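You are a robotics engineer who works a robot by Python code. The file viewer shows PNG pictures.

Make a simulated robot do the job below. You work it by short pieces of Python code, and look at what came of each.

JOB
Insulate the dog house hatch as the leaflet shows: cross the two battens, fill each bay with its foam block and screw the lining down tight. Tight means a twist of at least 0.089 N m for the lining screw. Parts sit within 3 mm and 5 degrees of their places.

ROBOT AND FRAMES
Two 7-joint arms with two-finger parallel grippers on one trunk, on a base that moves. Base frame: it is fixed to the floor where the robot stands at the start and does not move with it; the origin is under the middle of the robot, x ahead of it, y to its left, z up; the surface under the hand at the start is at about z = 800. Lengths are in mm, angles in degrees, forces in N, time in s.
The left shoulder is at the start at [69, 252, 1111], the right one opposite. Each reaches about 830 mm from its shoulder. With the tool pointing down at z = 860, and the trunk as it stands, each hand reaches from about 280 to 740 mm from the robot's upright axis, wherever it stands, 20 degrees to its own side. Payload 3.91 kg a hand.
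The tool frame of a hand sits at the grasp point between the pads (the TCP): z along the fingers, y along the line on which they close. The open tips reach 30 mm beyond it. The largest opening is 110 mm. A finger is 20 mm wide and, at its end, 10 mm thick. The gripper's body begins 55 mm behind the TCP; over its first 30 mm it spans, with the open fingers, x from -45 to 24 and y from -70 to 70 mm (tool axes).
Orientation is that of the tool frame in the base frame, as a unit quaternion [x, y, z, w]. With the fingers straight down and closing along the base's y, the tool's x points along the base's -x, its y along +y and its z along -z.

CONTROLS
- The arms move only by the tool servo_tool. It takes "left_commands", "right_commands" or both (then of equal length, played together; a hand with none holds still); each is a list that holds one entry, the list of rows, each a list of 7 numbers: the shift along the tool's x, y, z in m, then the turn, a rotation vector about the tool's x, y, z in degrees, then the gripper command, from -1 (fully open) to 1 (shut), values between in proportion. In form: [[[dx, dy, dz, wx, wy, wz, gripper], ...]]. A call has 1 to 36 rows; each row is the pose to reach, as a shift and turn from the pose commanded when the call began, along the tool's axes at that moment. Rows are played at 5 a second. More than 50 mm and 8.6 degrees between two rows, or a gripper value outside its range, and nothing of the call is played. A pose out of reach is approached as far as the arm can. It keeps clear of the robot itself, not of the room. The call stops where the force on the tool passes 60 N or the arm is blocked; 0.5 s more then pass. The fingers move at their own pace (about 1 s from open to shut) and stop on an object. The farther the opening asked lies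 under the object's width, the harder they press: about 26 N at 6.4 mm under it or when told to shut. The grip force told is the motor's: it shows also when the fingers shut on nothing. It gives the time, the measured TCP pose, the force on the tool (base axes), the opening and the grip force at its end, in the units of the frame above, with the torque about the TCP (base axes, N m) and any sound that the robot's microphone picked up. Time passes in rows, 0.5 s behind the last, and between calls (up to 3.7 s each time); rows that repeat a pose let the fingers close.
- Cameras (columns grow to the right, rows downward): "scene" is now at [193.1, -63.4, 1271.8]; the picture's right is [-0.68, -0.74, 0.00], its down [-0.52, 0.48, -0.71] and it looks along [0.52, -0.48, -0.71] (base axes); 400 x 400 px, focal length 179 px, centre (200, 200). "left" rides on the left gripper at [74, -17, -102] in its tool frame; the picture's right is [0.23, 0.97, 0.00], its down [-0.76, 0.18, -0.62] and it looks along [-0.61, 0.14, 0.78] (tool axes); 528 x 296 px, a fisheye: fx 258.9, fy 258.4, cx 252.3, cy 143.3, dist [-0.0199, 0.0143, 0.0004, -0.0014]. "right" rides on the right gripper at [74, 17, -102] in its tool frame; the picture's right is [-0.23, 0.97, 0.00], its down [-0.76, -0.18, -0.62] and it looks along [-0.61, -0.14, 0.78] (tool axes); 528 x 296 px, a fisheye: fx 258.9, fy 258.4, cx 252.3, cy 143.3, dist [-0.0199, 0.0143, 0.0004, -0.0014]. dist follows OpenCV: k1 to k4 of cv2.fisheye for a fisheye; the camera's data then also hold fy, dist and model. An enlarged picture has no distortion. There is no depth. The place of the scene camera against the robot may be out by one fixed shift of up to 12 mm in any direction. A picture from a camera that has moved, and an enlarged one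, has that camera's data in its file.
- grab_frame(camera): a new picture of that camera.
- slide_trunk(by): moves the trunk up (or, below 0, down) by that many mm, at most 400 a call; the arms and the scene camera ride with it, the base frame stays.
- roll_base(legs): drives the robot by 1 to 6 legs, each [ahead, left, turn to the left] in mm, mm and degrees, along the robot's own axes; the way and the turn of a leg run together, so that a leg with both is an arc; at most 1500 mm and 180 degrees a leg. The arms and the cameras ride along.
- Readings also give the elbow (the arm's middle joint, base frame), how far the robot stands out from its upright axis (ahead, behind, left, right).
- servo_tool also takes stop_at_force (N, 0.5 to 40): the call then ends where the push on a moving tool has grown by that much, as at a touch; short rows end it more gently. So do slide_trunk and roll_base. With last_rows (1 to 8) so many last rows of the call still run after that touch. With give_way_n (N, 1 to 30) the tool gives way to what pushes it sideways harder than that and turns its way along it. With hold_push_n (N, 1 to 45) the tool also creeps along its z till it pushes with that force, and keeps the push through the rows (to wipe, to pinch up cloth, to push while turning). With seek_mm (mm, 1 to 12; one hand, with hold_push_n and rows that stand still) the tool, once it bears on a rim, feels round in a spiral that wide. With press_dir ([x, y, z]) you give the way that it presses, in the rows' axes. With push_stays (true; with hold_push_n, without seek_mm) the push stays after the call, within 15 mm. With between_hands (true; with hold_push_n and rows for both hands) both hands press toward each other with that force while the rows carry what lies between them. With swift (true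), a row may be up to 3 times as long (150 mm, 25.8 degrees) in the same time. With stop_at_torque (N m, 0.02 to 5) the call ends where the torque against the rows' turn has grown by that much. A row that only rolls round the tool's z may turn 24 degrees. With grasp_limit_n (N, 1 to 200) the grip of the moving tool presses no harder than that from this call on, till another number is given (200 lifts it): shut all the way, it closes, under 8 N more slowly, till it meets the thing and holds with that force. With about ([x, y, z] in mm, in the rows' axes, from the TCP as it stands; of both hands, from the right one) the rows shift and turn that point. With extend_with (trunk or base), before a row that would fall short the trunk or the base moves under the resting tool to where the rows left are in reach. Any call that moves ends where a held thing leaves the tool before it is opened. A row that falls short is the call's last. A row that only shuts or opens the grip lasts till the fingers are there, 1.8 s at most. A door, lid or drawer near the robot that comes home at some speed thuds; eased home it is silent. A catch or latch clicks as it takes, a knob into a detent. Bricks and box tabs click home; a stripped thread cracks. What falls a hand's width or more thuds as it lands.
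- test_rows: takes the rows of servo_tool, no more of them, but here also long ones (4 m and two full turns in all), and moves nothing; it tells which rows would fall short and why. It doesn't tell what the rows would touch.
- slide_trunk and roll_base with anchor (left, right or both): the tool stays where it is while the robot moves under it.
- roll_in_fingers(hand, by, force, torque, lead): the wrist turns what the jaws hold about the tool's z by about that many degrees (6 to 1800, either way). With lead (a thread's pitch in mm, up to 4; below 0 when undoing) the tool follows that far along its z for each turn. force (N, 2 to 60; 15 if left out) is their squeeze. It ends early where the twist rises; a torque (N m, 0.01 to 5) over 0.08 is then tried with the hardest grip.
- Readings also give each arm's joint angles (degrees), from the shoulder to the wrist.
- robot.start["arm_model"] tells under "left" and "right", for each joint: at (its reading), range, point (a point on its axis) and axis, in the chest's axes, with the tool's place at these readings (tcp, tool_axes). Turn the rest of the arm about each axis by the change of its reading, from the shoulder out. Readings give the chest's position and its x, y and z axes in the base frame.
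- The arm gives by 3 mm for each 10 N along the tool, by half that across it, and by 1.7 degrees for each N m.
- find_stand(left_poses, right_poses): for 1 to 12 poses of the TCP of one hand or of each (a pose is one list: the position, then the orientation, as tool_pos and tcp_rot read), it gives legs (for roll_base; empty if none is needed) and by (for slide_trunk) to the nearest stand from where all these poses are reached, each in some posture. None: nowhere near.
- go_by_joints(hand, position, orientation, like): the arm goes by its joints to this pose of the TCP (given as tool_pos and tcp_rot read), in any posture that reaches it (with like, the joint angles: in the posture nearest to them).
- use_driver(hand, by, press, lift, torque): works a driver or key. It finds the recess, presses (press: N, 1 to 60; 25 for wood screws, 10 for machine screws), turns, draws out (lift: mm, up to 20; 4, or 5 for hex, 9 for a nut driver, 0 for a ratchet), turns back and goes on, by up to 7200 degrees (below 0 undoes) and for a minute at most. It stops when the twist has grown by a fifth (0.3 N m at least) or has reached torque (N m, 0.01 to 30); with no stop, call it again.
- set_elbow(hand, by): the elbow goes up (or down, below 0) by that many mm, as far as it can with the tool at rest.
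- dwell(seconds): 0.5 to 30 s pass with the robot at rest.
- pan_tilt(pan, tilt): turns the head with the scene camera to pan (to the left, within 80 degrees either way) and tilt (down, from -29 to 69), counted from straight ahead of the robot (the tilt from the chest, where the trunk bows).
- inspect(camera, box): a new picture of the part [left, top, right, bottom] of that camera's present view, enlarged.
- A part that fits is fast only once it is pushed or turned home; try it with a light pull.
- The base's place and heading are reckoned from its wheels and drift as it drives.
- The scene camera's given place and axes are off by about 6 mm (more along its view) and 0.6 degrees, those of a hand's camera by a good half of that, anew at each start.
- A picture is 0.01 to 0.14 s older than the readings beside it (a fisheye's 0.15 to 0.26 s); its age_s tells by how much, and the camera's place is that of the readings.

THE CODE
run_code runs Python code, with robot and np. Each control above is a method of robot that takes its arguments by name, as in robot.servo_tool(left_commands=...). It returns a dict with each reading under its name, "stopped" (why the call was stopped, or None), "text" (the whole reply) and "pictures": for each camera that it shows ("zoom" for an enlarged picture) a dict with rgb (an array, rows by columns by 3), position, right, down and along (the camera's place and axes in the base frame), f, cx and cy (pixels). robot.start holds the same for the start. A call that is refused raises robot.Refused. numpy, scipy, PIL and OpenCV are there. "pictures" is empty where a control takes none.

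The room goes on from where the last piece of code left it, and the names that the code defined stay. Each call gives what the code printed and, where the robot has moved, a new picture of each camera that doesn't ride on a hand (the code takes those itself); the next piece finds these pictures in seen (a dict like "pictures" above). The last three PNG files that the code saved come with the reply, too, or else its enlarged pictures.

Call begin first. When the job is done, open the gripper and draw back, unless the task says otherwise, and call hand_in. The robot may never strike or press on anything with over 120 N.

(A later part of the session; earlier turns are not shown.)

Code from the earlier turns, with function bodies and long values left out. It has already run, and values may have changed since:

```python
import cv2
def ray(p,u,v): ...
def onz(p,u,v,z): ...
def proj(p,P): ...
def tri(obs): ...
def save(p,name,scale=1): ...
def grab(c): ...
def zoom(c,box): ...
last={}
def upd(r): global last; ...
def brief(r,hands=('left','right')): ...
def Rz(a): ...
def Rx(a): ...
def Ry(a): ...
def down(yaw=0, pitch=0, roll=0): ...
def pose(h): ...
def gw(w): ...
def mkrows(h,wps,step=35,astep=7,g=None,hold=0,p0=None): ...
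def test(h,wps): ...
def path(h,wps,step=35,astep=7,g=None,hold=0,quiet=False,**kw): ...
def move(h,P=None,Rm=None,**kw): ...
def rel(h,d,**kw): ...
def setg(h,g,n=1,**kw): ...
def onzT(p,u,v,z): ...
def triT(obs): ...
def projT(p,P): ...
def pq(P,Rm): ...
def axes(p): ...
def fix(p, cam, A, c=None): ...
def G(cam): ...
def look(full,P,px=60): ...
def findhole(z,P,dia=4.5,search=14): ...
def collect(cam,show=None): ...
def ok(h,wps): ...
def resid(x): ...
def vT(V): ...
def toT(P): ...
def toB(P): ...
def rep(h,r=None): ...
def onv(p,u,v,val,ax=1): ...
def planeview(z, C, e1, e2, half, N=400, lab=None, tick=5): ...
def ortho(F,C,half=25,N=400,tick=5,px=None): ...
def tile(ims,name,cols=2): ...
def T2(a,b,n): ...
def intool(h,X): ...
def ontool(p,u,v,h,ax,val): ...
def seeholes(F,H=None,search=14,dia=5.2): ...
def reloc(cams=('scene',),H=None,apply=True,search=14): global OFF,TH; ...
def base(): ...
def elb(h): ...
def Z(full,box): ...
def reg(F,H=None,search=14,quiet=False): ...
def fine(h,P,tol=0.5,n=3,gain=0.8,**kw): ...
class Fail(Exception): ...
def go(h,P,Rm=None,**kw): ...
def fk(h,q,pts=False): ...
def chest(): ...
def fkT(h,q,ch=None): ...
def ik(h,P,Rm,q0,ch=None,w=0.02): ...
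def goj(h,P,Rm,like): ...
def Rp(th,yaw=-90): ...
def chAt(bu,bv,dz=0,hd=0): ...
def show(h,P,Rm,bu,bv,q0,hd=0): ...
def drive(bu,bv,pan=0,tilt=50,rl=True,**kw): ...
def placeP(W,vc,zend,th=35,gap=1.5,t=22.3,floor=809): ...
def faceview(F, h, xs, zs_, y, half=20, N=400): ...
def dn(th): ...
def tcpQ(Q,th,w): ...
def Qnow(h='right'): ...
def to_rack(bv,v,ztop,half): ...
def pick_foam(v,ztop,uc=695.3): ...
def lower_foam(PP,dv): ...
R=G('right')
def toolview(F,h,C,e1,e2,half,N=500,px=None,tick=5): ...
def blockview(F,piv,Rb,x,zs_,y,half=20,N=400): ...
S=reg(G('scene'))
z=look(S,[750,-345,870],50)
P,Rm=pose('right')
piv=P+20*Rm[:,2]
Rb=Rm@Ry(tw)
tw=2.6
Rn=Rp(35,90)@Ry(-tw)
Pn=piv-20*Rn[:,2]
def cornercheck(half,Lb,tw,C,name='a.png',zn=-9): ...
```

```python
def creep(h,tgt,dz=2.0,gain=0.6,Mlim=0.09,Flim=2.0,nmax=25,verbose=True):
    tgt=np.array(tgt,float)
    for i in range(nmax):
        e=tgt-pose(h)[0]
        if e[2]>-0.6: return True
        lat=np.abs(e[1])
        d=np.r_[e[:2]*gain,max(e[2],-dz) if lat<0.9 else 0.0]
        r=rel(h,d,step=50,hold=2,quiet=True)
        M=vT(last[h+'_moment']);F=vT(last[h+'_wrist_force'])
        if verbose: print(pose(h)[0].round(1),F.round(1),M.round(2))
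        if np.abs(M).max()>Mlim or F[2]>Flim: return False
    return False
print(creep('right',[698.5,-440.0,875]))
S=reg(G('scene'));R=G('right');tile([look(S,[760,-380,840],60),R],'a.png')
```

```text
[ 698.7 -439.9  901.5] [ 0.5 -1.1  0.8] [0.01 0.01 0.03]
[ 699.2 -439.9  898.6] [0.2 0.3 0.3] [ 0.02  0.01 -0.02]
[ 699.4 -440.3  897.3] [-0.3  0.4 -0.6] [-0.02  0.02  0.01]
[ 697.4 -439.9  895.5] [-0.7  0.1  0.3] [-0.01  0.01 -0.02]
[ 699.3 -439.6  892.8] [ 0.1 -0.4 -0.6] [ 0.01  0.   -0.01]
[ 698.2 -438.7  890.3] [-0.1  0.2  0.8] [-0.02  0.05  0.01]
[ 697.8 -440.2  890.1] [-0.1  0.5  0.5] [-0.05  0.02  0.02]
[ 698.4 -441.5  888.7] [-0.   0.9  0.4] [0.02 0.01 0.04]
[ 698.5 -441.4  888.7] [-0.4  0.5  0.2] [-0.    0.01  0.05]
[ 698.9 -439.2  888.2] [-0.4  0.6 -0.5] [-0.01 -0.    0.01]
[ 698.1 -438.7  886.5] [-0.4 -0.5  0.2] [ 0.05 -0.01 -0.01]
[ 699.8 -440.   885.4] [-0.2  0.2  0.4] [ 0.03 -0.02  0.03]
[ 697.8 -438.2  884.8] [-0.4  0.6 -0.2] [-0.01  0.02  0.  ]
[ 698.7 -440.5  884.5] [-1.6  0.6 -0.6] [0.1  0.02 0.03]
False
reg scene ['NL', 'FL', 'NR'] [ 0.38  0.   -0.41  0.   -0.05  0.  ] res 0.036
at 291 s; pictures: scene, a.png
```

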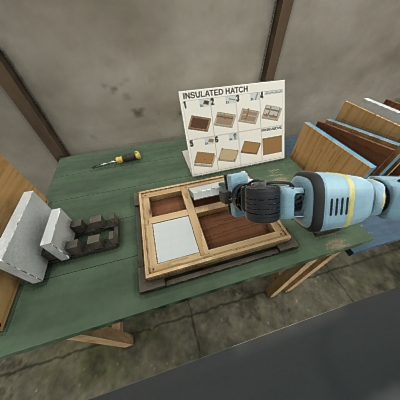

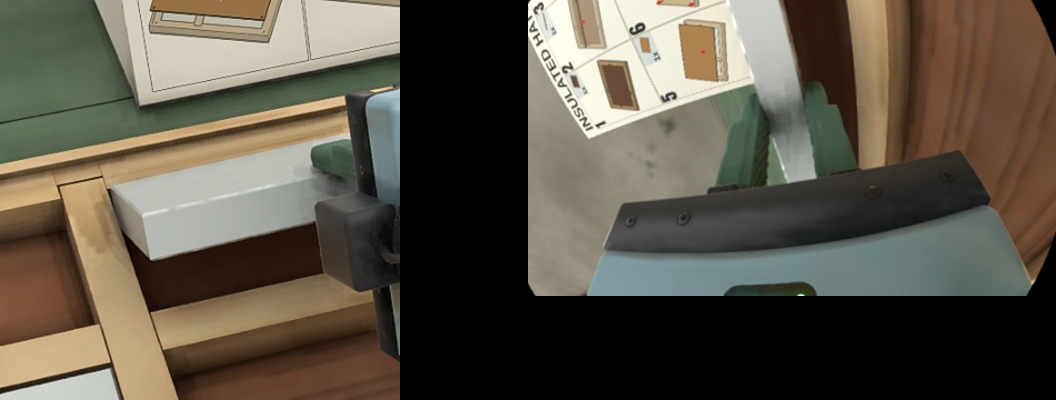

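```python
r=rel('right',[0,0.3,-10],step=1.2,hold=1,stop_at_force=2.5)
r=rel('right',[6,0,0],step=0.8,hold=1,stop_at_force=2)
S=reg(G('scene'));R=G('right');tile([look(S,[760,-380,840],60),R],'a.png');print(Qnow())
```

```text
right T=[ 698.6 -440.9  873.6] yaw=92.4 pitch=1.3 roll=-54.8 F=[0.  2.2 0.3] M=[0.09 0.02 0.05] w=22.4 ff=15.0 t=293.5
  * right joints allow a turn about the tool's z of: [270.0, -210.0]
right T=[ 701.1 -439.6  872.8] yaw=92.2 pitch=1.3 roll=-54.7 F=[-0.4  1.3 -0.1] M=[ 0.05 -0.04  0.01] w=22.4 ff=15.0 t=295.1 STOP=stopped in row 6 (right hand): the force on the tool changed by as much as was asked; the commanded pose now lies on the row's line, as far along as the tool got
  * right joints allow a turn about the tool's z of: [270.0, -210.0] | stopped in row 6 (right hand): the force on the tool changed by as much as was asked; the commanded pose now lies on the row's line, as far along as the tool got
reg scene ['NL', 'FL', 'NR'] [ 0.14  0.27 -0.44  0.03 -0.02 -0.01] res 0.018
[ 719.08 -438.29  846.32]
at 295 s; pictures: scene, a.png
```

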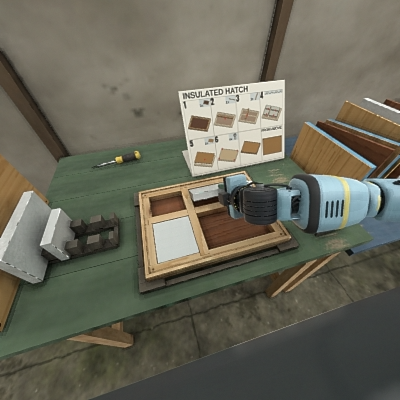

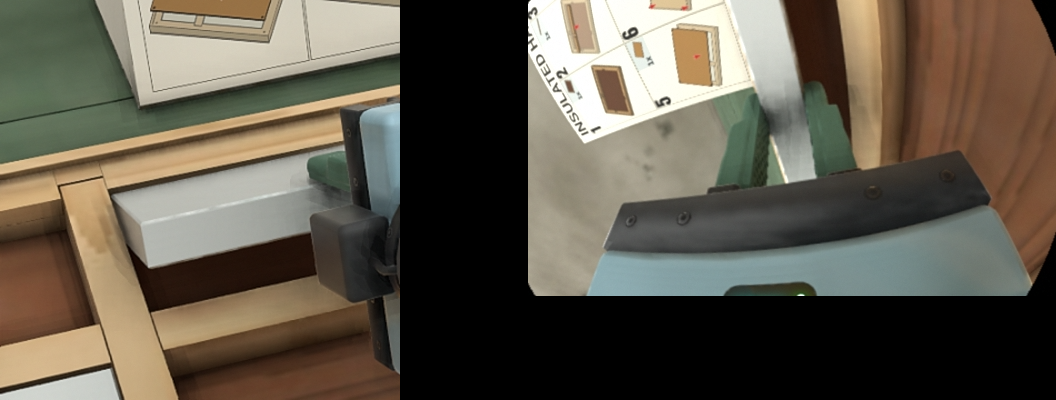

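```python
def release_far(Wn,vq):
    r=setg('right',gw(34),n=2)
    d,n=dn(35)
    r=rel('right',n*6,hold=1,quiet=True)
    r=setg('right',gw(47),n=2);print(Qnow())
    r=path('right',[(tcpQ([Wn+13,vq,843],45,47),Rp(45,90)),(tcpQ([Wn+10,vq,842],55,47),Rp(55,90))],step=5,astep=2.5,hold=1);print(Qnow())
    r=path('right',[(tcpQ([Wn-11,vq,842],55,47),None)],step=2,hold=1,stop_at_force=4);print(Qnow())
release_far(701.7,-438.7)
S=G('scene');R=G('right');tile([look(S,[750,-400,840],80),R],'a.png')
```

```text
right T=[ 701.1 -439.8  872.7] yaw=92.1 pitch=1.4 roll=-54.7 F=[ 0.  -0.4 -0.5] M=[0.01 0.01 0.  ] w=34.1 ff=0.1 t=295.9
  * right joints allow a turn about the tool's z of: [270.0, -210.0]
right T=[ 706.1 -439.9  879. ] yaw=92.1 pitch=1.2 roll=-54.6 F=[0.3 0.4 0.3] M=[ 0.02  0.02 -0.01] w=47.5 ff=0.0 t=297.3
  * right joints allow a turn about the tool's z of: [270.0, -210.0]
[ 716.71 -438.76  842.27]
right T=[ 710.5 -440.   880.9] yaw=90.2 pitch=0.3 roll=-35.4 F=[-0.3  0.2  0. ] M=[0.03 0.01 0.  ] w=47.5 ff=0.0 t=299.6
  * right joints allow a turn about the tool's z of: [270.0, -180.0]
[ 708.5  -439.82  842.69]
right T=[ 693.1 -439.8  878.9] yaw=90.2 pitch=0.3 roll=-35.4 F=[-0.  -0.8  0.4] M=[-0.02  0.05  0.01] w=47.5 ff=0.1 t=301.9
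  * right joints allow a turn about the tool's z of: [270.0, -190.0]
[ 691.12 -439.68  840.69]
at 302 s; pictures: scene, a.png
```

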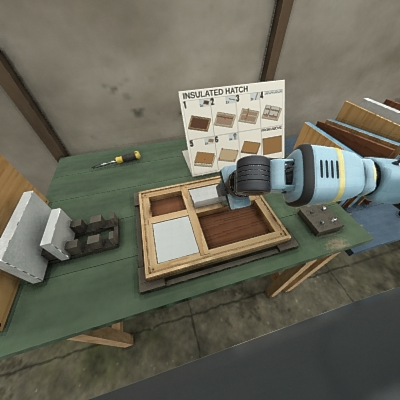

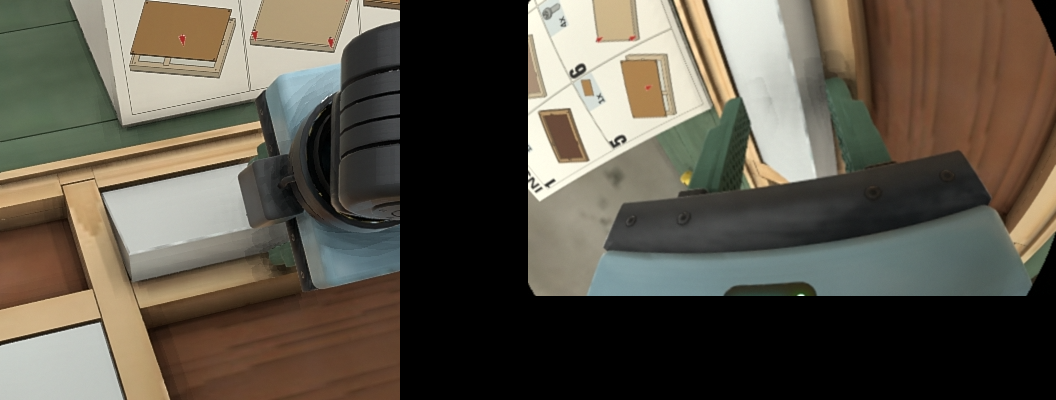

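```python
def push_in(Wn,vq,w=47,z=842):
    r=path('right',[(tcpQ([Wn+7,vq,z],55,w),None)],step=1.2,hold=1,stop_at_force=2.5);print(Qnow())
    r=rel('right',[-8,0,2],step=3,hold=1,quiet=True)
push_in(701.7,-438.7)
S=G('scene');R=G('right');tile([look(S,[750,-400,840],80),R],'a.png')
```

```text
right T=[ 705.6 -437.5  881.7] yaw=90.1 pitch=0.2 roll=-35.4 F=[-0.1  0.1 -0.1] M=[-0.01 -0.05  0.01] w=47.5 ff=0.4 t=304.9 STOP=stopped in row 12 (right hand): the force on the tool changed by as much as was asked; the commanded pose now lies on the row's line, as far along as the tool got
  * right joints allow a turn about the tool's z of: [270.0, -190.0] | stopped in row 12 (right hand): the force on the tool changed by as much as was asked; the commanded pose now lies on the row's line, as far along as the tool got
[ 703.56 -437.34  843.49]
at 306 s; pictures: scene, a.png
```

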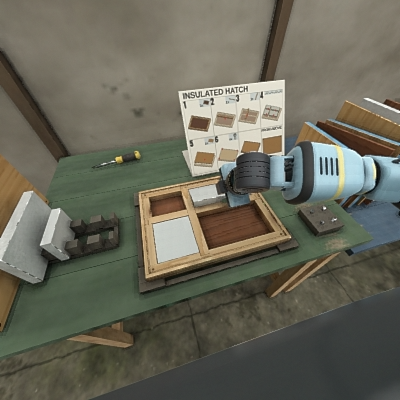

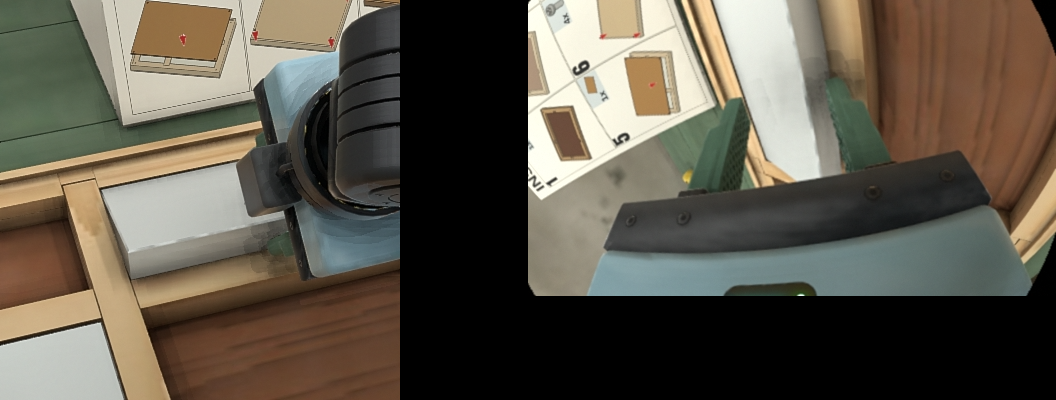

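```python
def press_in(Wn,vq,w=47,F=6):
    r=path('right',[(tcpQ([Wn-4,vq,868],55,w),None),(tcpQ([Wn+24,vq,868],55,w),None)],step=10,hold=1,quiet=True)
    r=path('right',[(tcpQ([Wn+24,vq,835],55,w),None)],step=1.5,hold=1,stop_at_force=F);print(Qnow())
    return r
r=press_in(701.7,-438.7)
S=G('scene');R=G('right');tile([look(S,[750,-400,840],80),R],'a.png')
```

```text
right T=[ 726.5 -438.5  892.5] yaw=90.1 pitch=0.3 roll=-35.3 F=[0.6 0.3 0. ] M=[ 0.02 -0.    0.  ] w=47.5 ff=0.1 t=310.2 STOP=stopped in row 12 (right hand): the force on the tool changed by as much as was asked; the commanded pose now lies on the row's line, as far along as the tool got
  * right joints allow a turn about the tool's z of: [270.0, -180.0] | stopped in row 12 (right hand): the force on the tool changed by as much as was asked; the commanded pose now lies on the row's line, as far along as the tool got
[ 724.43 -438.33  854.29]
at 310 s; pictures: scene, a.png
```

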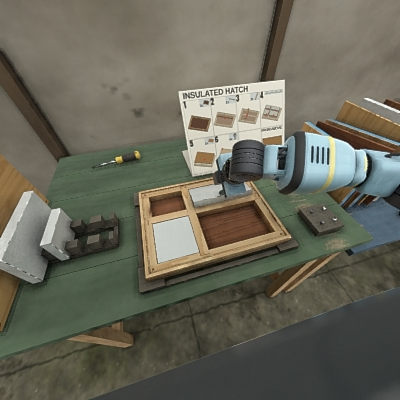

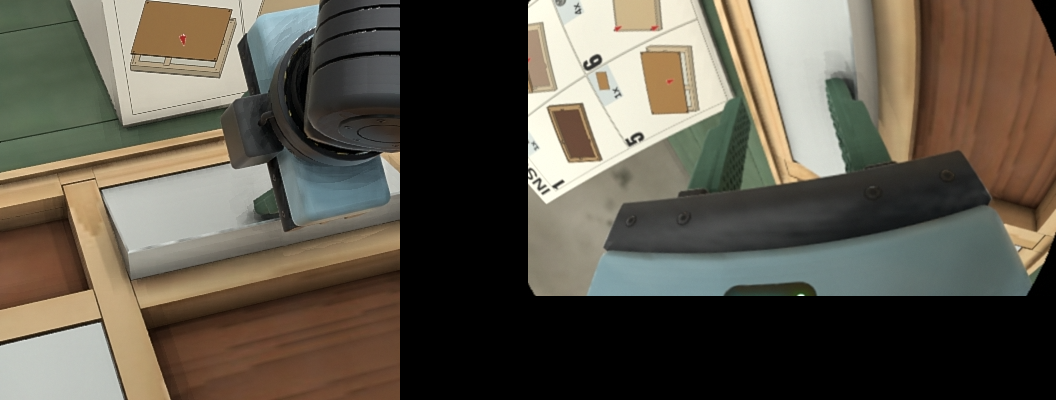

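```python
r=rel('right',[-20,0,60],hold=1)
r=go('right',[690,-470,980],down(0,-10),hold=2)
S=reg(G('scene'));R=reg(G('right'))
tile([ortho(R,[705,-345,831],20),ortho(R,[705,-440,831],20),ortho(R,[705,-533,831],20),ortho(S,[705,-345,831],20),ortho(S,[785,-345,831],20),ortho(S,[785,-533,831],20)],'a.png',3)
save(R,'R.png',2)
```

```text
right T=[ 706.6 -438.7  954.2] yaw=90.1 pitch=0.3 roll=-35.3 F=[-0.1 -0.7  0.1] M=[ 0.02 -0.02 -0.03] w=47.5 ff=0.0 t=311.1
  * right joints allow a turn about the tool's z of: [270.0, -160.0]
right T=[ 691.4 -469.   979. ] yaw=-0.3 pitch=-10.2 roll=-0.2 F=[-1.  -0.1  0. ] M=[-0.02  0.    0.02] w=47.5 ff=0.0 t=314.6
  * right joints allow a turn about the tool's z of: [120.0, -220.0]
reg scene ['NL', 'FL', 'FR', 'NR'] [ 0.16 -0.1  -0.51 -0.01 -0.02  0.01] res 0.1185
reg right ['FL', 'FR'] [-0.18  0.77 -1.25 -0.12  0.1  -0.06] res 0.0135
at 315 s; pictures: scene, a.png, R.png
```

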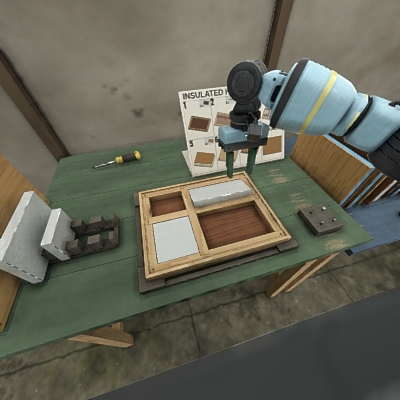

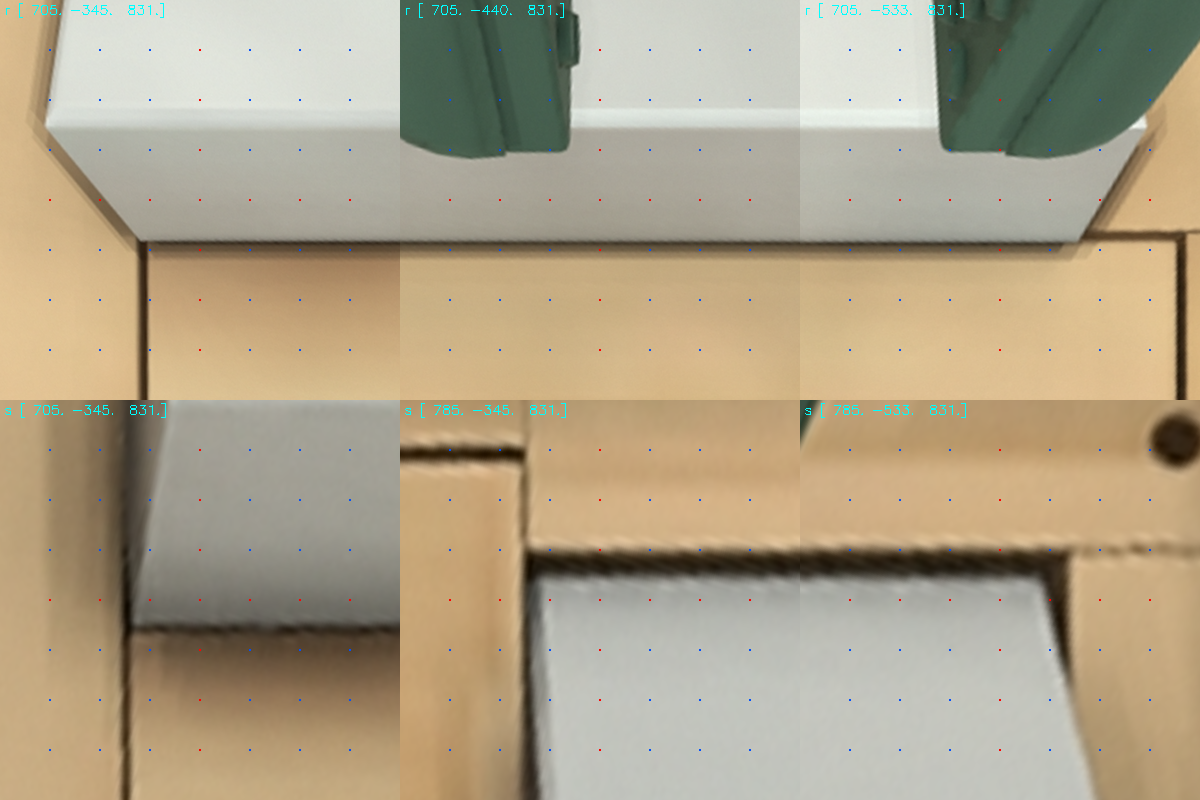

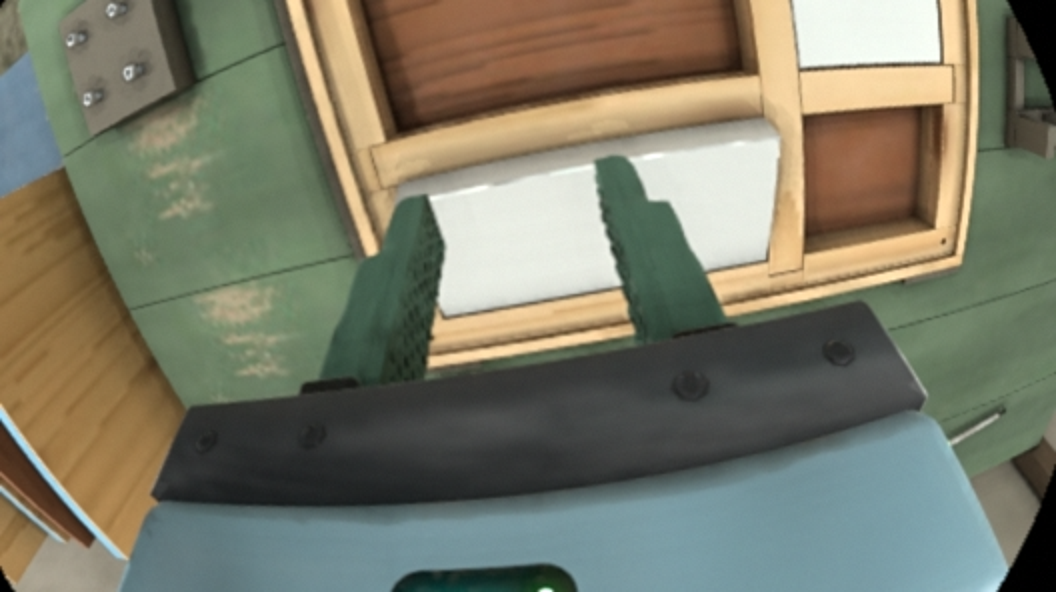

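```python
d,n=dn(50)
Dp=np.array([706.8,-438.7,852.7])
r=path('right',[([680,-438.7,940],Rp(70,90)),(Dp-30*d-12*d,Rp(50,90))],hold=2,g=1.0)
r=rel('right',np.array([np.cos(np.radians(35)),0,-np.sin(np.radians(35))])*19,step=1.2,hold=1,stop_at_force=12)
S=G('scene');R=G('right');tile([look(S,[750,-400,840],80),R],'a.png')
```

```text
right T=[ 676.7 -439.8  884.3] yaw=90.4 pitch=0.1 roll=-39.9 F=[-0.2  0.6  0.5] M=[-0.03 -0.    0.02] w=0.0 ff=3.3 t=318.6
  * right joints allow a turn about the tool's z of: [270.0, -200.0]
right T=[ 691.3 -438.2  872.9] yaw=90.3 pitch=-0.0 roll=-40.0 F=[-7.5  0.4  3.4] M=[-0.01  0.12 -0.07] w=0.0 ff=3.1 t=322.2
  * right joints allow a turn about the tool's z of: [270.0, -190.0]
at 322 s; pictures: scene, a.png
```

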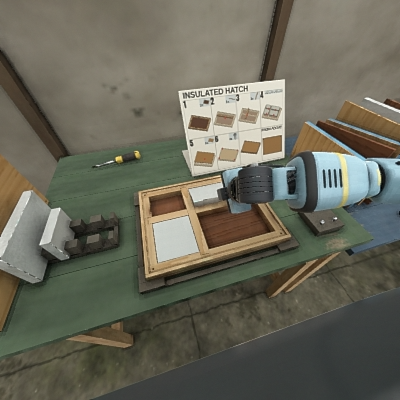

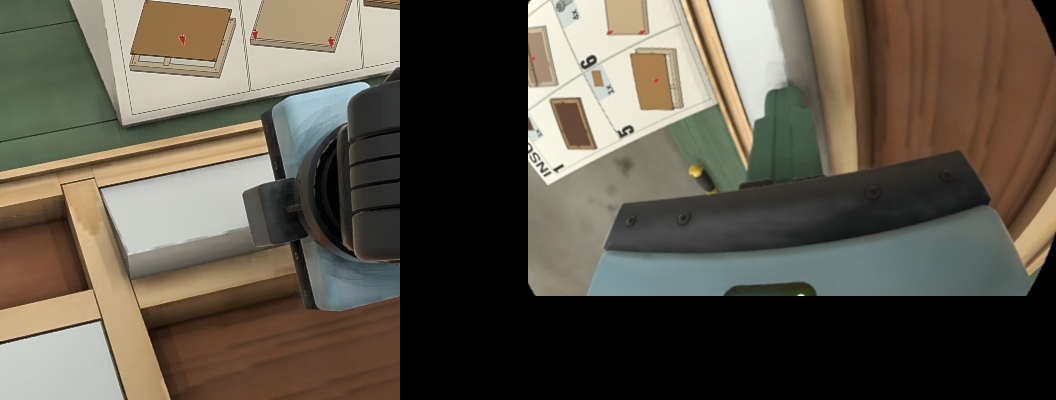

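```python
r=rel('right',[2.0,0,-4],step=0.6,hold=2,stop_at_force=10)
S=G('scene');R=G('right');tile([look(S,[750,-400,840],80),R],'a.png')
```

```text
right T=[ 689.6 -438.2  870.7] yaw=90.3 pitch=-0.3 roll=-39.8 F=[-11.1  -0.8   4. ] M=[-0.08  0.25 -0.11] w=0.0 ff=3.2 t=324.4
  * right joints allow a turn about the tool's z of: [270.0, -200.0]
at 324 s; pictures: scene, a.png
```

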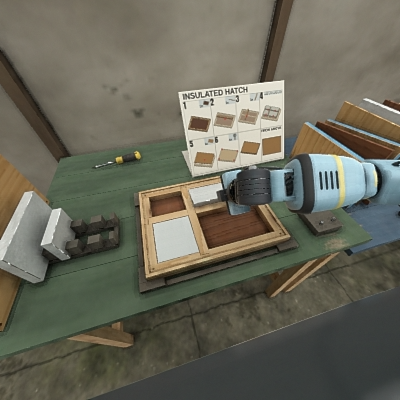

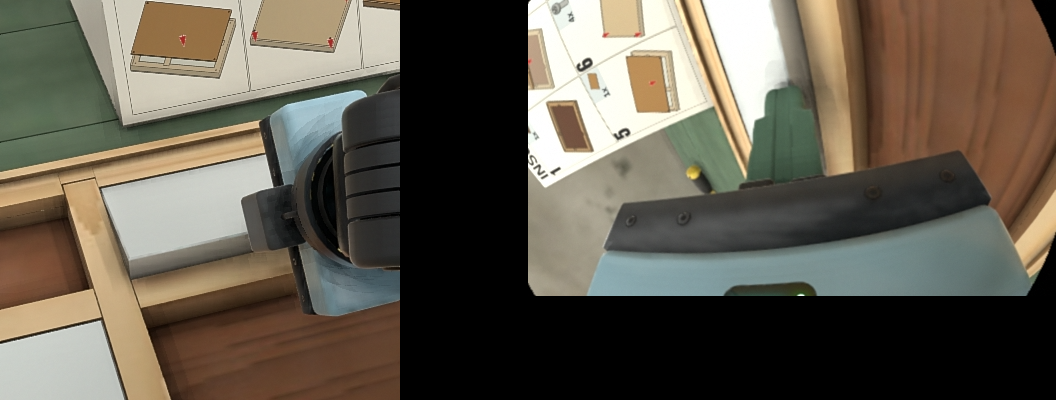

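```python
r=rel('right',[-2.0,0,-8],step=0.8,hold=2,stop_at_force=12)
S=G('scene');R=G('right');tile([look(S,[750,-400,840],80),R],'a.png')
```

```text
right T=[ 688.1 -438.1  861.9] yaw=90.3 pitch=0.0 roll=-39.7 F=[-11.6  -1.7   2.4] M=[-0.06  0.24 -0.11] w=0.0 ff=3.7 t=327.2
  * right joints allow a turn about the tool's z of: [270.0, -200.0]
at 327 s; pictures: scene, a.png
```

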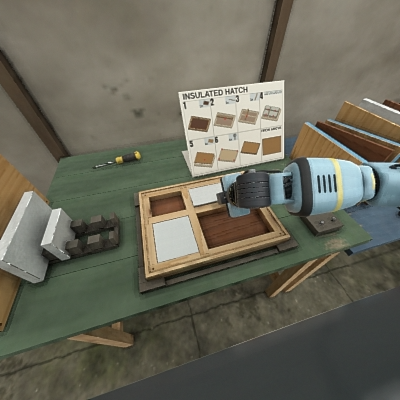

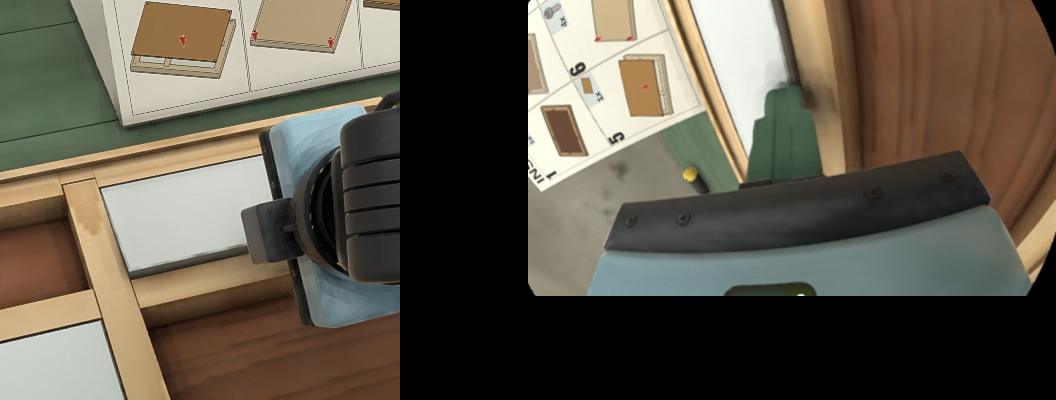

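```python
r=rel('right',[-6,0,12],step=3,hold=1)
def tap(u,v,F=4,Rm=None,ztop=845,zmin=826):
    Rm=down(90) if Rm is None else Rm
    r=go('right',[u,v,ztop+30+8],Rm,hold=1,quiet=True,g=1.0)
    r=move('right',[u,v,zmin+30],None,step=1.5,hold=1,stop_at_force=F,quiet=True)
    zt=pose('right')[0][2]-30;print('tap',u,v,'tip z',round(zt,1),bool(r['stopped']))
    r=rel('right',[0,0,25],hold=1,quiet=True);return zt
r=rel('right',[0,0,25],hold=1,quiet=True)
tap(722,-438.7)
r=go('right',[700,-470,980],down(60),hold=1,quiet=True)
S=reg(G('scene'));save(ortho(S,[670,-370,831],200,900,tick=1000),'a.png')
```

```text
right T=[ 688.6 -440.1  873.4] yaw=90.1 pitch=0.0 roll=-40.3 F=[0.5 0.1 0. ] M=[0.02 0.02 0.01] w=0.0 ff=3.4 t=328.5
  * right joints allow a turn about the tool's z of: [270.0, -200.0]
right T=[ 722.1 -439.1  858.2] yaw=90.3 pitch=0.2 roll=0.1 F=[ 0.1 -0.7  0.1] M=[-0.01  0.03  0.  ] w=0.0 ff=3.4 t=335.3 STOP=stopped in row 20 (right hand): the force on the tool changed by as much as was asked; the commanded pose now lies on the row's line, as far along as the tool got
  * right joints allow a turn about the tool's z of: [210.0, -130.0] | stopped in row 20 (right hand): the force on the tool changed by as much as was asked; the commanded pose now lies on the row's line, as far along as the tool got
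tap 722 -438.7 tip z 828.2 True
reg scene ['NL', 'FL', 'FR', 'NR'] [ 0.76  0.47 -1.27 -0.03 -0.05  0.01] res 0.0825
at 337 s; pictures: scene, a.png
```

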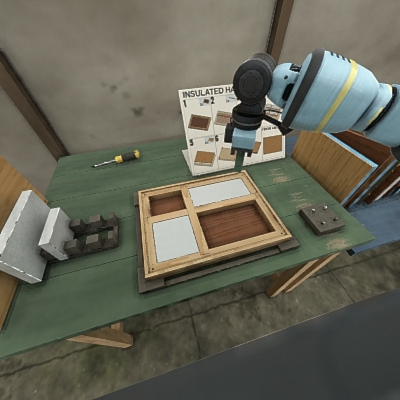

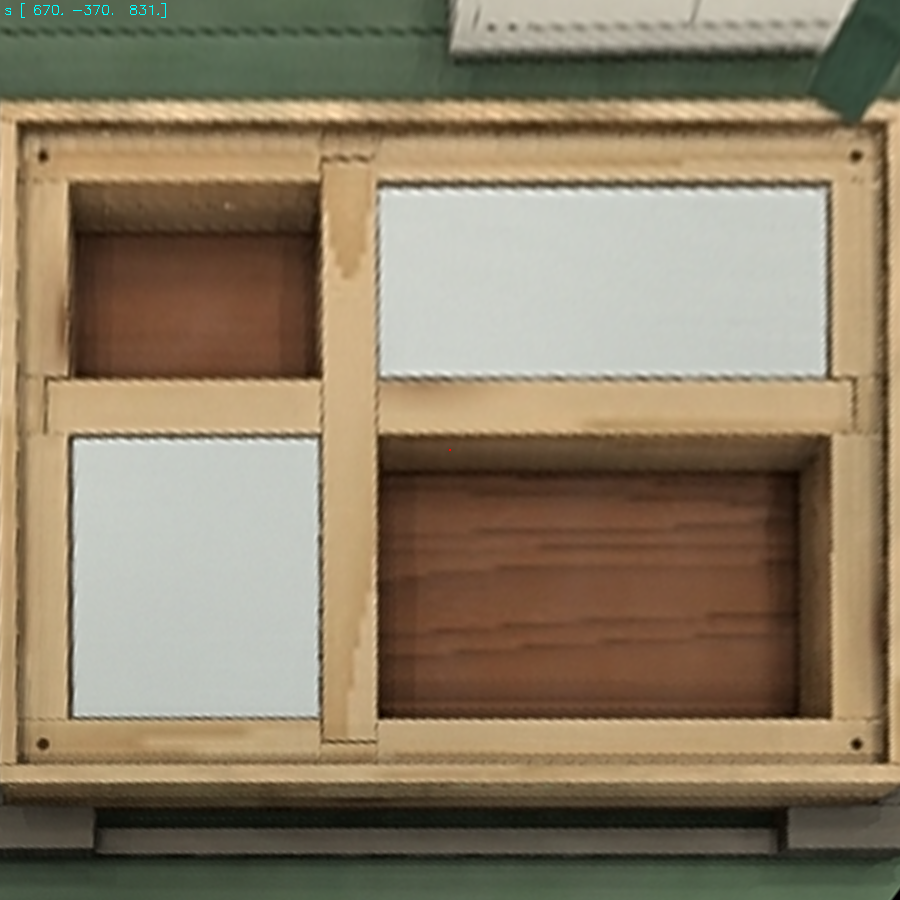

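```python
to_rack(60,37,899,55)
```

```text
scene NL [2.71 1.81]; scene FL [2.88 1.36]; scene FR [2.55 1.01]; scene NR [1.97 1.13]; dth -0.076 shift [2.53 1.33]
base (array([162.7,  61.4]), np.float64(-0.03))
right T=[ 639.2   22.  1046.6] yaw=0.1 pitch=0.1 roll=0.0 F=[ 0.1 -0.4  0.1] M=[0.02 0.03 0.  ] w=44.2 ff=0.0 t=348.8
  * right joints allow a turn about the tool's z of: [120.0, -250.0]
right elbow [ 548. -270. 1190.] joints [128.2, 18.4, -84.3, 95.9, 101.0, -97.8, 78.4] chest [ 214.   61. 1137.]
reg scene ['NL', 'FL', 'FR', 'NR'] [ 0.61 -0.1   0.42  0.   -0.03  0.01] res 0.1335
at 349 s; pictures: scene, a.png
```

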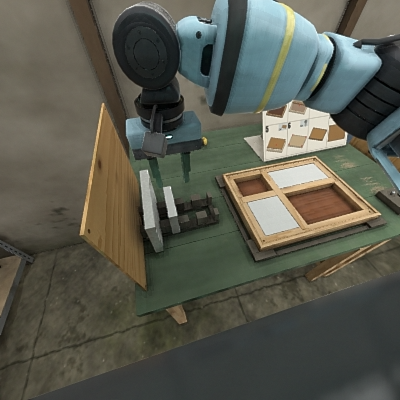

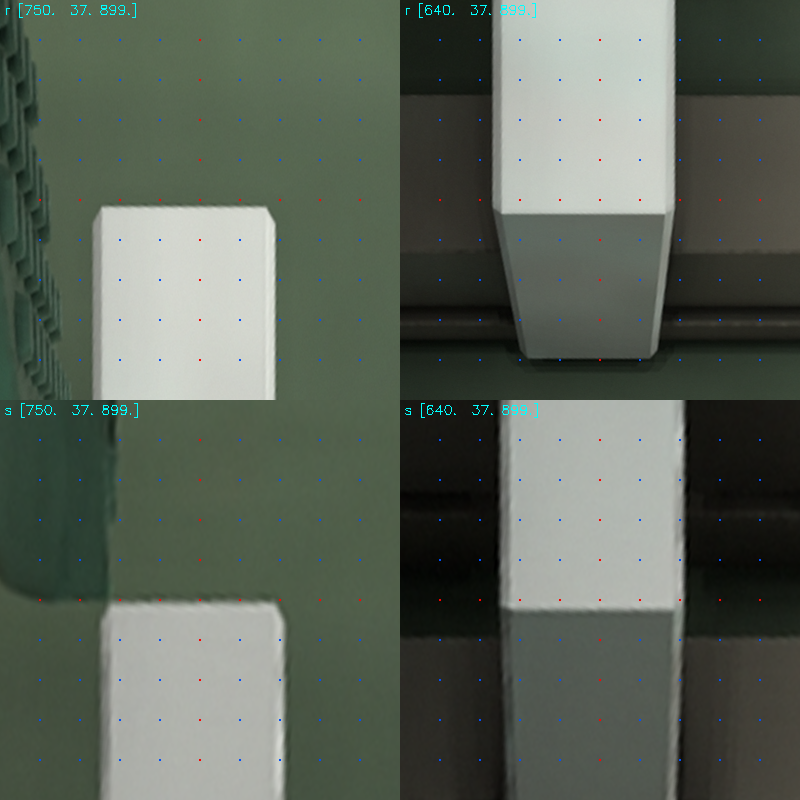

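```python
Pg=pick_foam(38.3,899,694)
r=setg('right',1.0,n=1,grasp_limit_n=18)
r=go('right',[694,-10,1040],down(0),quiet=True)
r=go('right',[680,-140,1040],down(90));elb('right')
drive(150,-130,pan=-10,tilt=48)
PP=placeP(790,-256.7,Pg[2]-813.5);print(PP)
wp=[(PP+[10,0,110],Rp(60,90)),(PP+[-4,0,29],Rp(35,90))]
if ok('right',wp+[(PP,Rp(35,90)),(PP+[-20,0,0],Rp(55,90))]):
    r=path('right',wp,hold=2);elb('right')
cornercheck(55.5,86,0,[750,-205,870])
```

```text
right T=[694.3  37.9 909.9] yaw=0.0 pitch=-0.0 roll=0.0 F=[-1.3  0.   0.2] M=[ 0.01 -0.02  0.  ] w=44.2 ff=0.0 t=353.0
right T=[694.3  38.1 910. ] yaw=-0.2 pitch=0.1 roll=0.0 F=[-0.1  0.2  1.2] M=[-0.    0.01  0.02] w=22.6 ff=9.7 t=355.0
  * right joints allow a turn about the tool's z of: [100.0, -240.0]
right T=[694.   38.  971.9] yaw=-0.2 pitch=0.1 roll=0.0 F=[-0.3 -0.6  0.5] M=[ 0.02  0.02 -0.02] w=22.6 ff=10.2 t=357.8
  * right joints allow a turn about the tool's z of: [100.0, -240.0]
right T=[694.   37.9 971.9] yaw=-0.2 pitch=0.1 roll=0.0 F=[-0.2 -0.1  0.2] M=[ 0.03 -0.04 -0.02] w=22.3 ff=15.6 t=358.3
  * right joints allow a turn about the tool's z of: [100.0, -240.0]
right T=[ 681.  -139.7 1040.6] yaw=90.1 pitch=0.1 roll=-0.1 F=[ 0.2  0.1 -0.3] M=[ 0.01 -0.03  0.02] w=22.3 ff=14.8 t=362.7
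  * right joints allow a turn about the tool's z of: [200.0, -140.0]
right elbow [ 504. -384. 1161.] joints [123.1, 39.8, -80.3, 98.4, 96.3, -102.4, -30.5] chest [ 212.   61. 1139.]
scene NL [-1.22 -3.03]; scene FL [-1.42 -3.47]; scene FR [-1.49 -3.42]; scene NR [-1.74 -3.24]; dth -0.054 shift [-1.47 -3.29]
base (array([ 156.5, -137.3]), np.float64(-0.37))
[ 703.06 -256.7   873.48]
right T=[ 697.8 -256.7  898.9] yaw=89.9 pitch=-0.2 roll=-55.0 F=[ 0.3 -0.3  0.3] M=[-0.03  0.02 -0.02] w=22.3 ff=15.0 t=368.7
  * right joints allow a turn about the tool's z of: [250.0, -220.0]
right elbow [ 500. -556. 1065.] joints [105.6, 34.8, -99.7, 120.2, 17.7, -82.7, 5.7] chest [ 200. -137. 1138.]
reg scene ['NL', 'FL', 'NR'] [ 0.59  0.05 -0.32  0.01 -0.06 -0.  ] res 0.039
nt [ 713.38 -201.22  901.62] [509.42 533.89]
nb [ 700.42 -201.27  883.1 ] [527.73 680.34]
ft [ 783.84 -201.6   852.31] [451.07 433.38]
fb [ 770.88 -201.64  833.8 ] [467.43 561.1 ]
px/mm 5.773947780222915
at 369 s; pictures: scene, a.png
```

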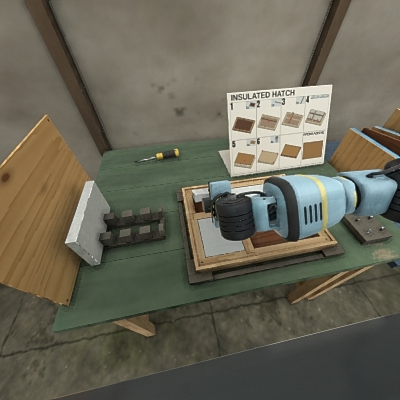

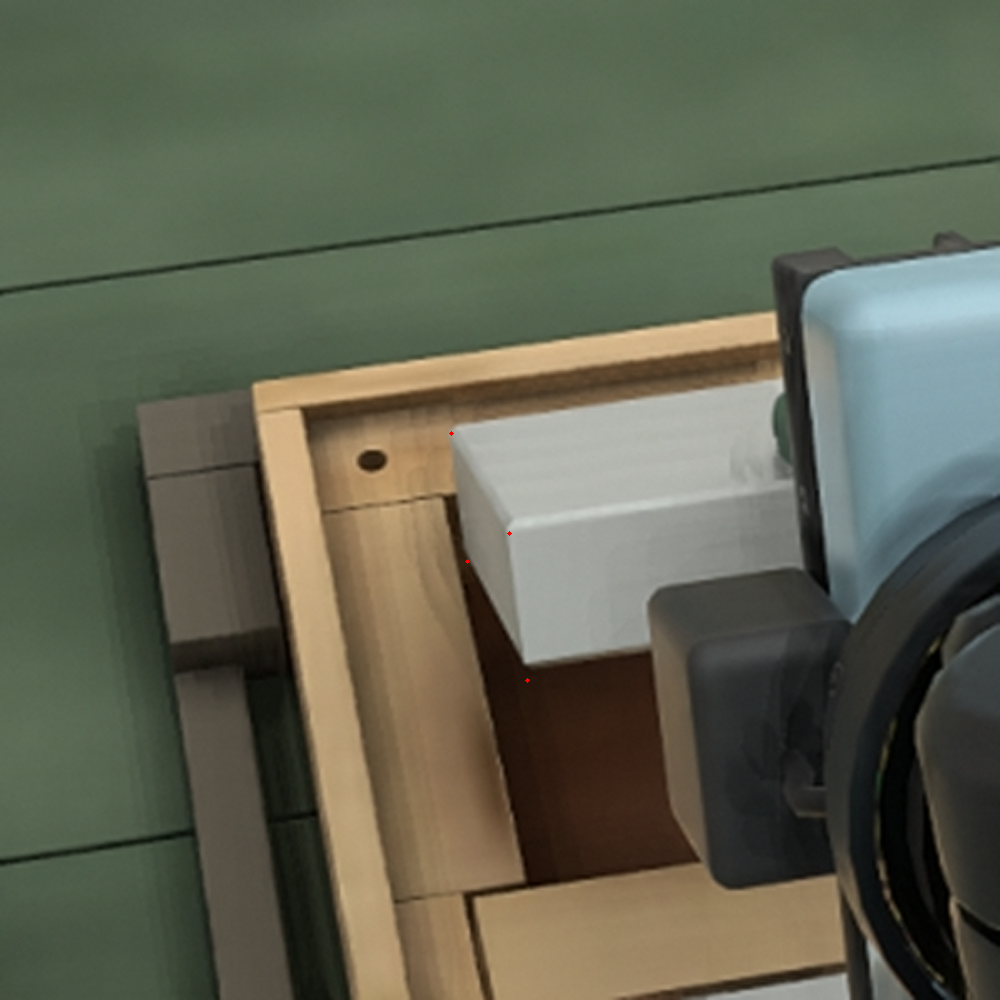

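```python
okk=creep('right',[699,-256.5,886],dz=2.5,gain=0.4,Mlim=0.1)
print(okk)
if okk:
    r=rel('right',[0,0,-12],step=1.2,hold=1,stop_at_force=2.5)
    r=rel('right',[7,0,0],step=0.8,hold=1,stop_at_force=2)
S=G('scene');R=G('right');tile([look(S,[750,-230,840],60),R],'a.png');print(Qnow())
```

```text
[ 698.8 -256.3  898.6] [-0.8  1.2  0.3] [-0.01 -0.    0.02]
[ 698.7 -257.6  897.8] [-0.3 -0.   0. ] [-0.    0.03  0.  ]
[ 700.2 -255.5  896.3] [-0.6 -0.2 -0.8] [-0.    0.04 -0.01]
[ 699.1 -255.7  897. ] [ 0.8 -1.4 -0.7] [-0.03  0.01  0.02]
[ 698.9 -255.1  894.6] [ 0.1 -0.8  0.8] [ 0.   -0.01  0.  ]
[ 698.6 -256.7  893.1] [ 0.2 -0.9 -0.8] [ 0.02 -0.02  0.  ]
[ 699.  -257.2  891.1] [ 0.5 -0.8  0. ] [-0.01  0.04 -0.01]
[ 699.  -255.9  888.4] [ 0.2 -0.  -0.8] [-0.01 -0.    0.  ]
[ 698.9 -255.6  885.9] [ 0.1  0.  -0.8] [-0.02 -0.01 -0.03]
True
right T=[ 698.1 -258.9  878.9] yaw=90.3 pitch=0.1 roll=-54.8 F=[-0.3  1.4 -0.6] M=[0.11 0.08 0.07] w=22.3 ff=15.0 t=377.2 STOP=stopped in row 8 (right hand): the force on the tool changed by as much as was asked; the commanded pose now lies on the row's line, as far along as the tool got
  * right joints allow a turn about the tool's z of: [250.0, -220.0] | stopped in row 8 (right hand): the force on the tool changed by as much as was asked; the commanded pose now lies on the row's line, as far along as the tool got
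right T=[ 704.6 -258.1  878.8] yaw=90.0 pitch=-0.3 roll=-54.9 F=[-0.2  0.2 -0.7] M=[ 0.04 -0.04 -0.03] w=22.3 ff=15.0 t=379.3 STOP=stopped in row 8 (right hand): the force on the tool changed by as much as was asked; the commanded pose now lies on the row's line, as far along as the tool got
  * right joints allow a turn about the tool's z of: [250.0, -220.0] | stopped in row 8 (right hand): the force on the tool changed by as much as was asked; the commanded pose now lies on the row's line, as far along as the tool got
[ 722.78 -258.25  852.44]
at 379 s; pictures: scene, a.png
```

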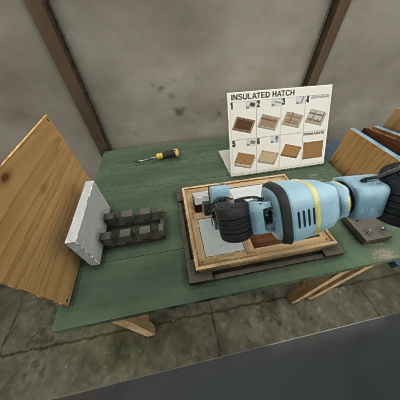

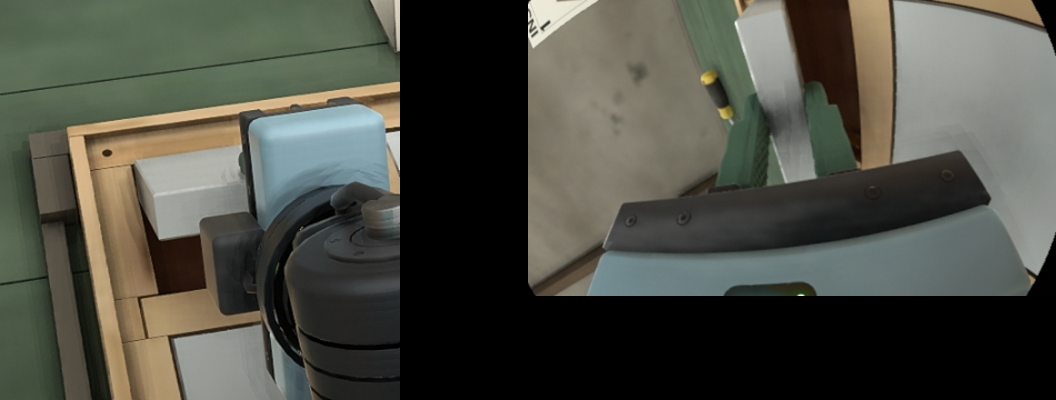

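```python
r=rel('right',[-2,1.5,-5.5],step=1.0,hold=1,stop_at_force=3)
release_far(701.7,-256.7)
push_in(701.7,-256.7)
S=G('scene');R=G('right');tile([look(S,[750,-230,840],60),R],'a.png')
```

```text
right T=[ 700.8 -256.2  874.8] yaw=90.2 pitch=-0.2 roll=-55.0 F=[-0.1 -0.7 -0.2] M=[ 0.    0.   -0.01] w=22.3 ff=14.6 t=381.1
  * right joints allow a turn about the tool's z of: [250.0, -220.0]
right T=[ 700.8 -256.2  874.8] yaw=90.2 pitch=-0.2 roll=-55.0 F=[-0.2 -0.4  0. ] M=[-0.01  0.03  0.01] w=34.2 ff=0.1 t=381.9
  * right joints allow a turn about the tool's z of: [250.0, -220.0]
right T=[ 704.2 -258.1  879.2] yaw=90.2 pitch=-0.0 roll=-55.0 F=[ 0.8 -0.1  0.7] M=[ 0.01  0.01 -0.03] w=46.9 ff=0.1 t=383.3
  * right joints allow a turn about the tool's z of: [250.0, -220.0]
[ 715.29 -258.09  842.78]
right T=[ 714.3 -255.3  879.7] yaw=89.9 pitch=-0.0 roll=-35.0 F=[-0.5 -0.1 -0.1] M=[ 0.01 -0.02  0.02] w=46.9 ff=0.0 t=385.5
  * right joints allow a turn about the tool's z of: [250.0, -200.0]
[ 712.34 -255.3   841.68]
right T=[ 693.  -256.9  880.1] yaw=90.0 pitch=-0.1 roll=-35.0 F=[-0.6  1.   0. ] M=[-0.01  0.01 -0.02] w=46.9 ff=0.0 t=388.1
  * right joints allow a turn about the tool's z of: [250.0, -200.0]
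[ 691.   -256.95  842.08]
right T=[ 706.8 -255.9  880.5] yaw=90.0 pitch=-0.1 roll=-34.8 F=[-1.8 -0.6  0.3] M=[-0.02  0.07  0.  ] w=47.0 ff=0.0 t=391.4 STOP=stopped in row 14 (right hand): the force on the tool changed by as much as was asked; the commanded pose now lies on the row's line, as far along as the tool got
  * right joints allow a turn about the tool's z of: [250.0, -200.0] | stopped in row 14 (right hand): the force on the tool changed by as much as was asked; the commanded pose now lies on the row's line, as far along as the tool got
[ 704.62 -255.99  842.45]
at 392 s; pictures: scene, a.png
```

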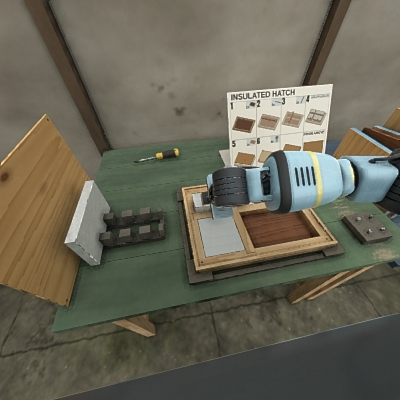

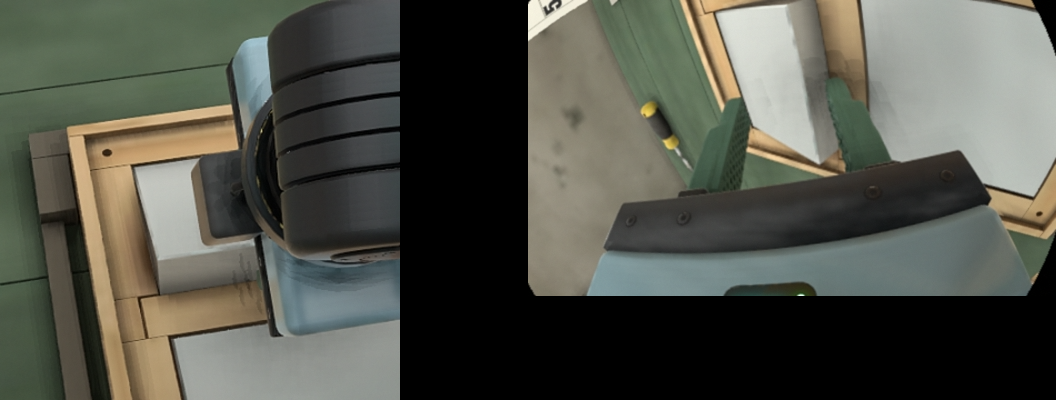

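```python
d,n=dn(50);vq=-256.7
Dp=np.array([706.8,vq,852.7])
r=rel('right',[-15,0,40],hold=1,quiet=True)
r=setg('right',1.0,n=2)
r=path('right',[(Dp-30*d-12*d,Rp(50,90))],hold=2,step=15)
r=rel('right',np.array([np.cos(np.radians(35)),0,-np.sin(np.radians(35))])*19,step=1.2,hold=1,stop_at_force=12)
S=G('scene');R=G('right');i1,i2=look(S,[750,-230,840],60),R
r=rel('right',[1.0,0,-4],step=0.6,hold=2,stop_at_force=10)
S=G('scene');R=G('right');tile([i1,i2,look(S,[750,-230,840],60),R],'a.png')
```

```text
right T=[ 685.3 -255.5  924.3] yaw=89.9 pitch=-0.0 roll=-35.0 F=[-0.2 -0.7 -0.7] M=[ 0.04 -0.03  0.  ] w=0.1 ff=7.7 t=395.2
  * right joints allow a turn about the tool's z of: [250.0, -200.0]
right T=[ 679.3 -255.8  883.2] yaw=89.9 pitch=-0.3 roll=-40.0 F=[-0.3 -0.   0. ] M=[-0.01 -0.    0.02] w=0.1 ff=7.3 t=396.3
  * right joints allow a turn about the tool's z of: [250.0, -210.0]
right T=[ 690.1 -257.3  874. ] yaw=90.0 pitch=-0.3 roll=-39.4 F=[-3.6 -1.   0.7] M=[-0.04  0.09  0.03] w=0.1 ff=7.4 t=400.6 STOP=stopped in row 17 (right hand): the force on the tool changed by as much as was asked; the commanded pose now lies on the row's line, as far along as the tool got
  * right joints allow a turn about the tool's z of: [250.0, -210.0] | stopped in row 17 (right hand): the force on the tool changed by as much as was asked; the commanded pose now lies on the row's line, as far along as the tool got
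right T=[ 689.2 -257.3  870.2] yaw=90.1 pitch=-0.3 roll=-39.3 F=[-5.4 -1.5  1.3] M=[-0.01  0.13  0.02] w=0.1 ff=7.7 t=402.5
  * right joints allow a turn about the tool's z of: [250.0, -210.0]
at 403 s; pictures: scene, a.png
```

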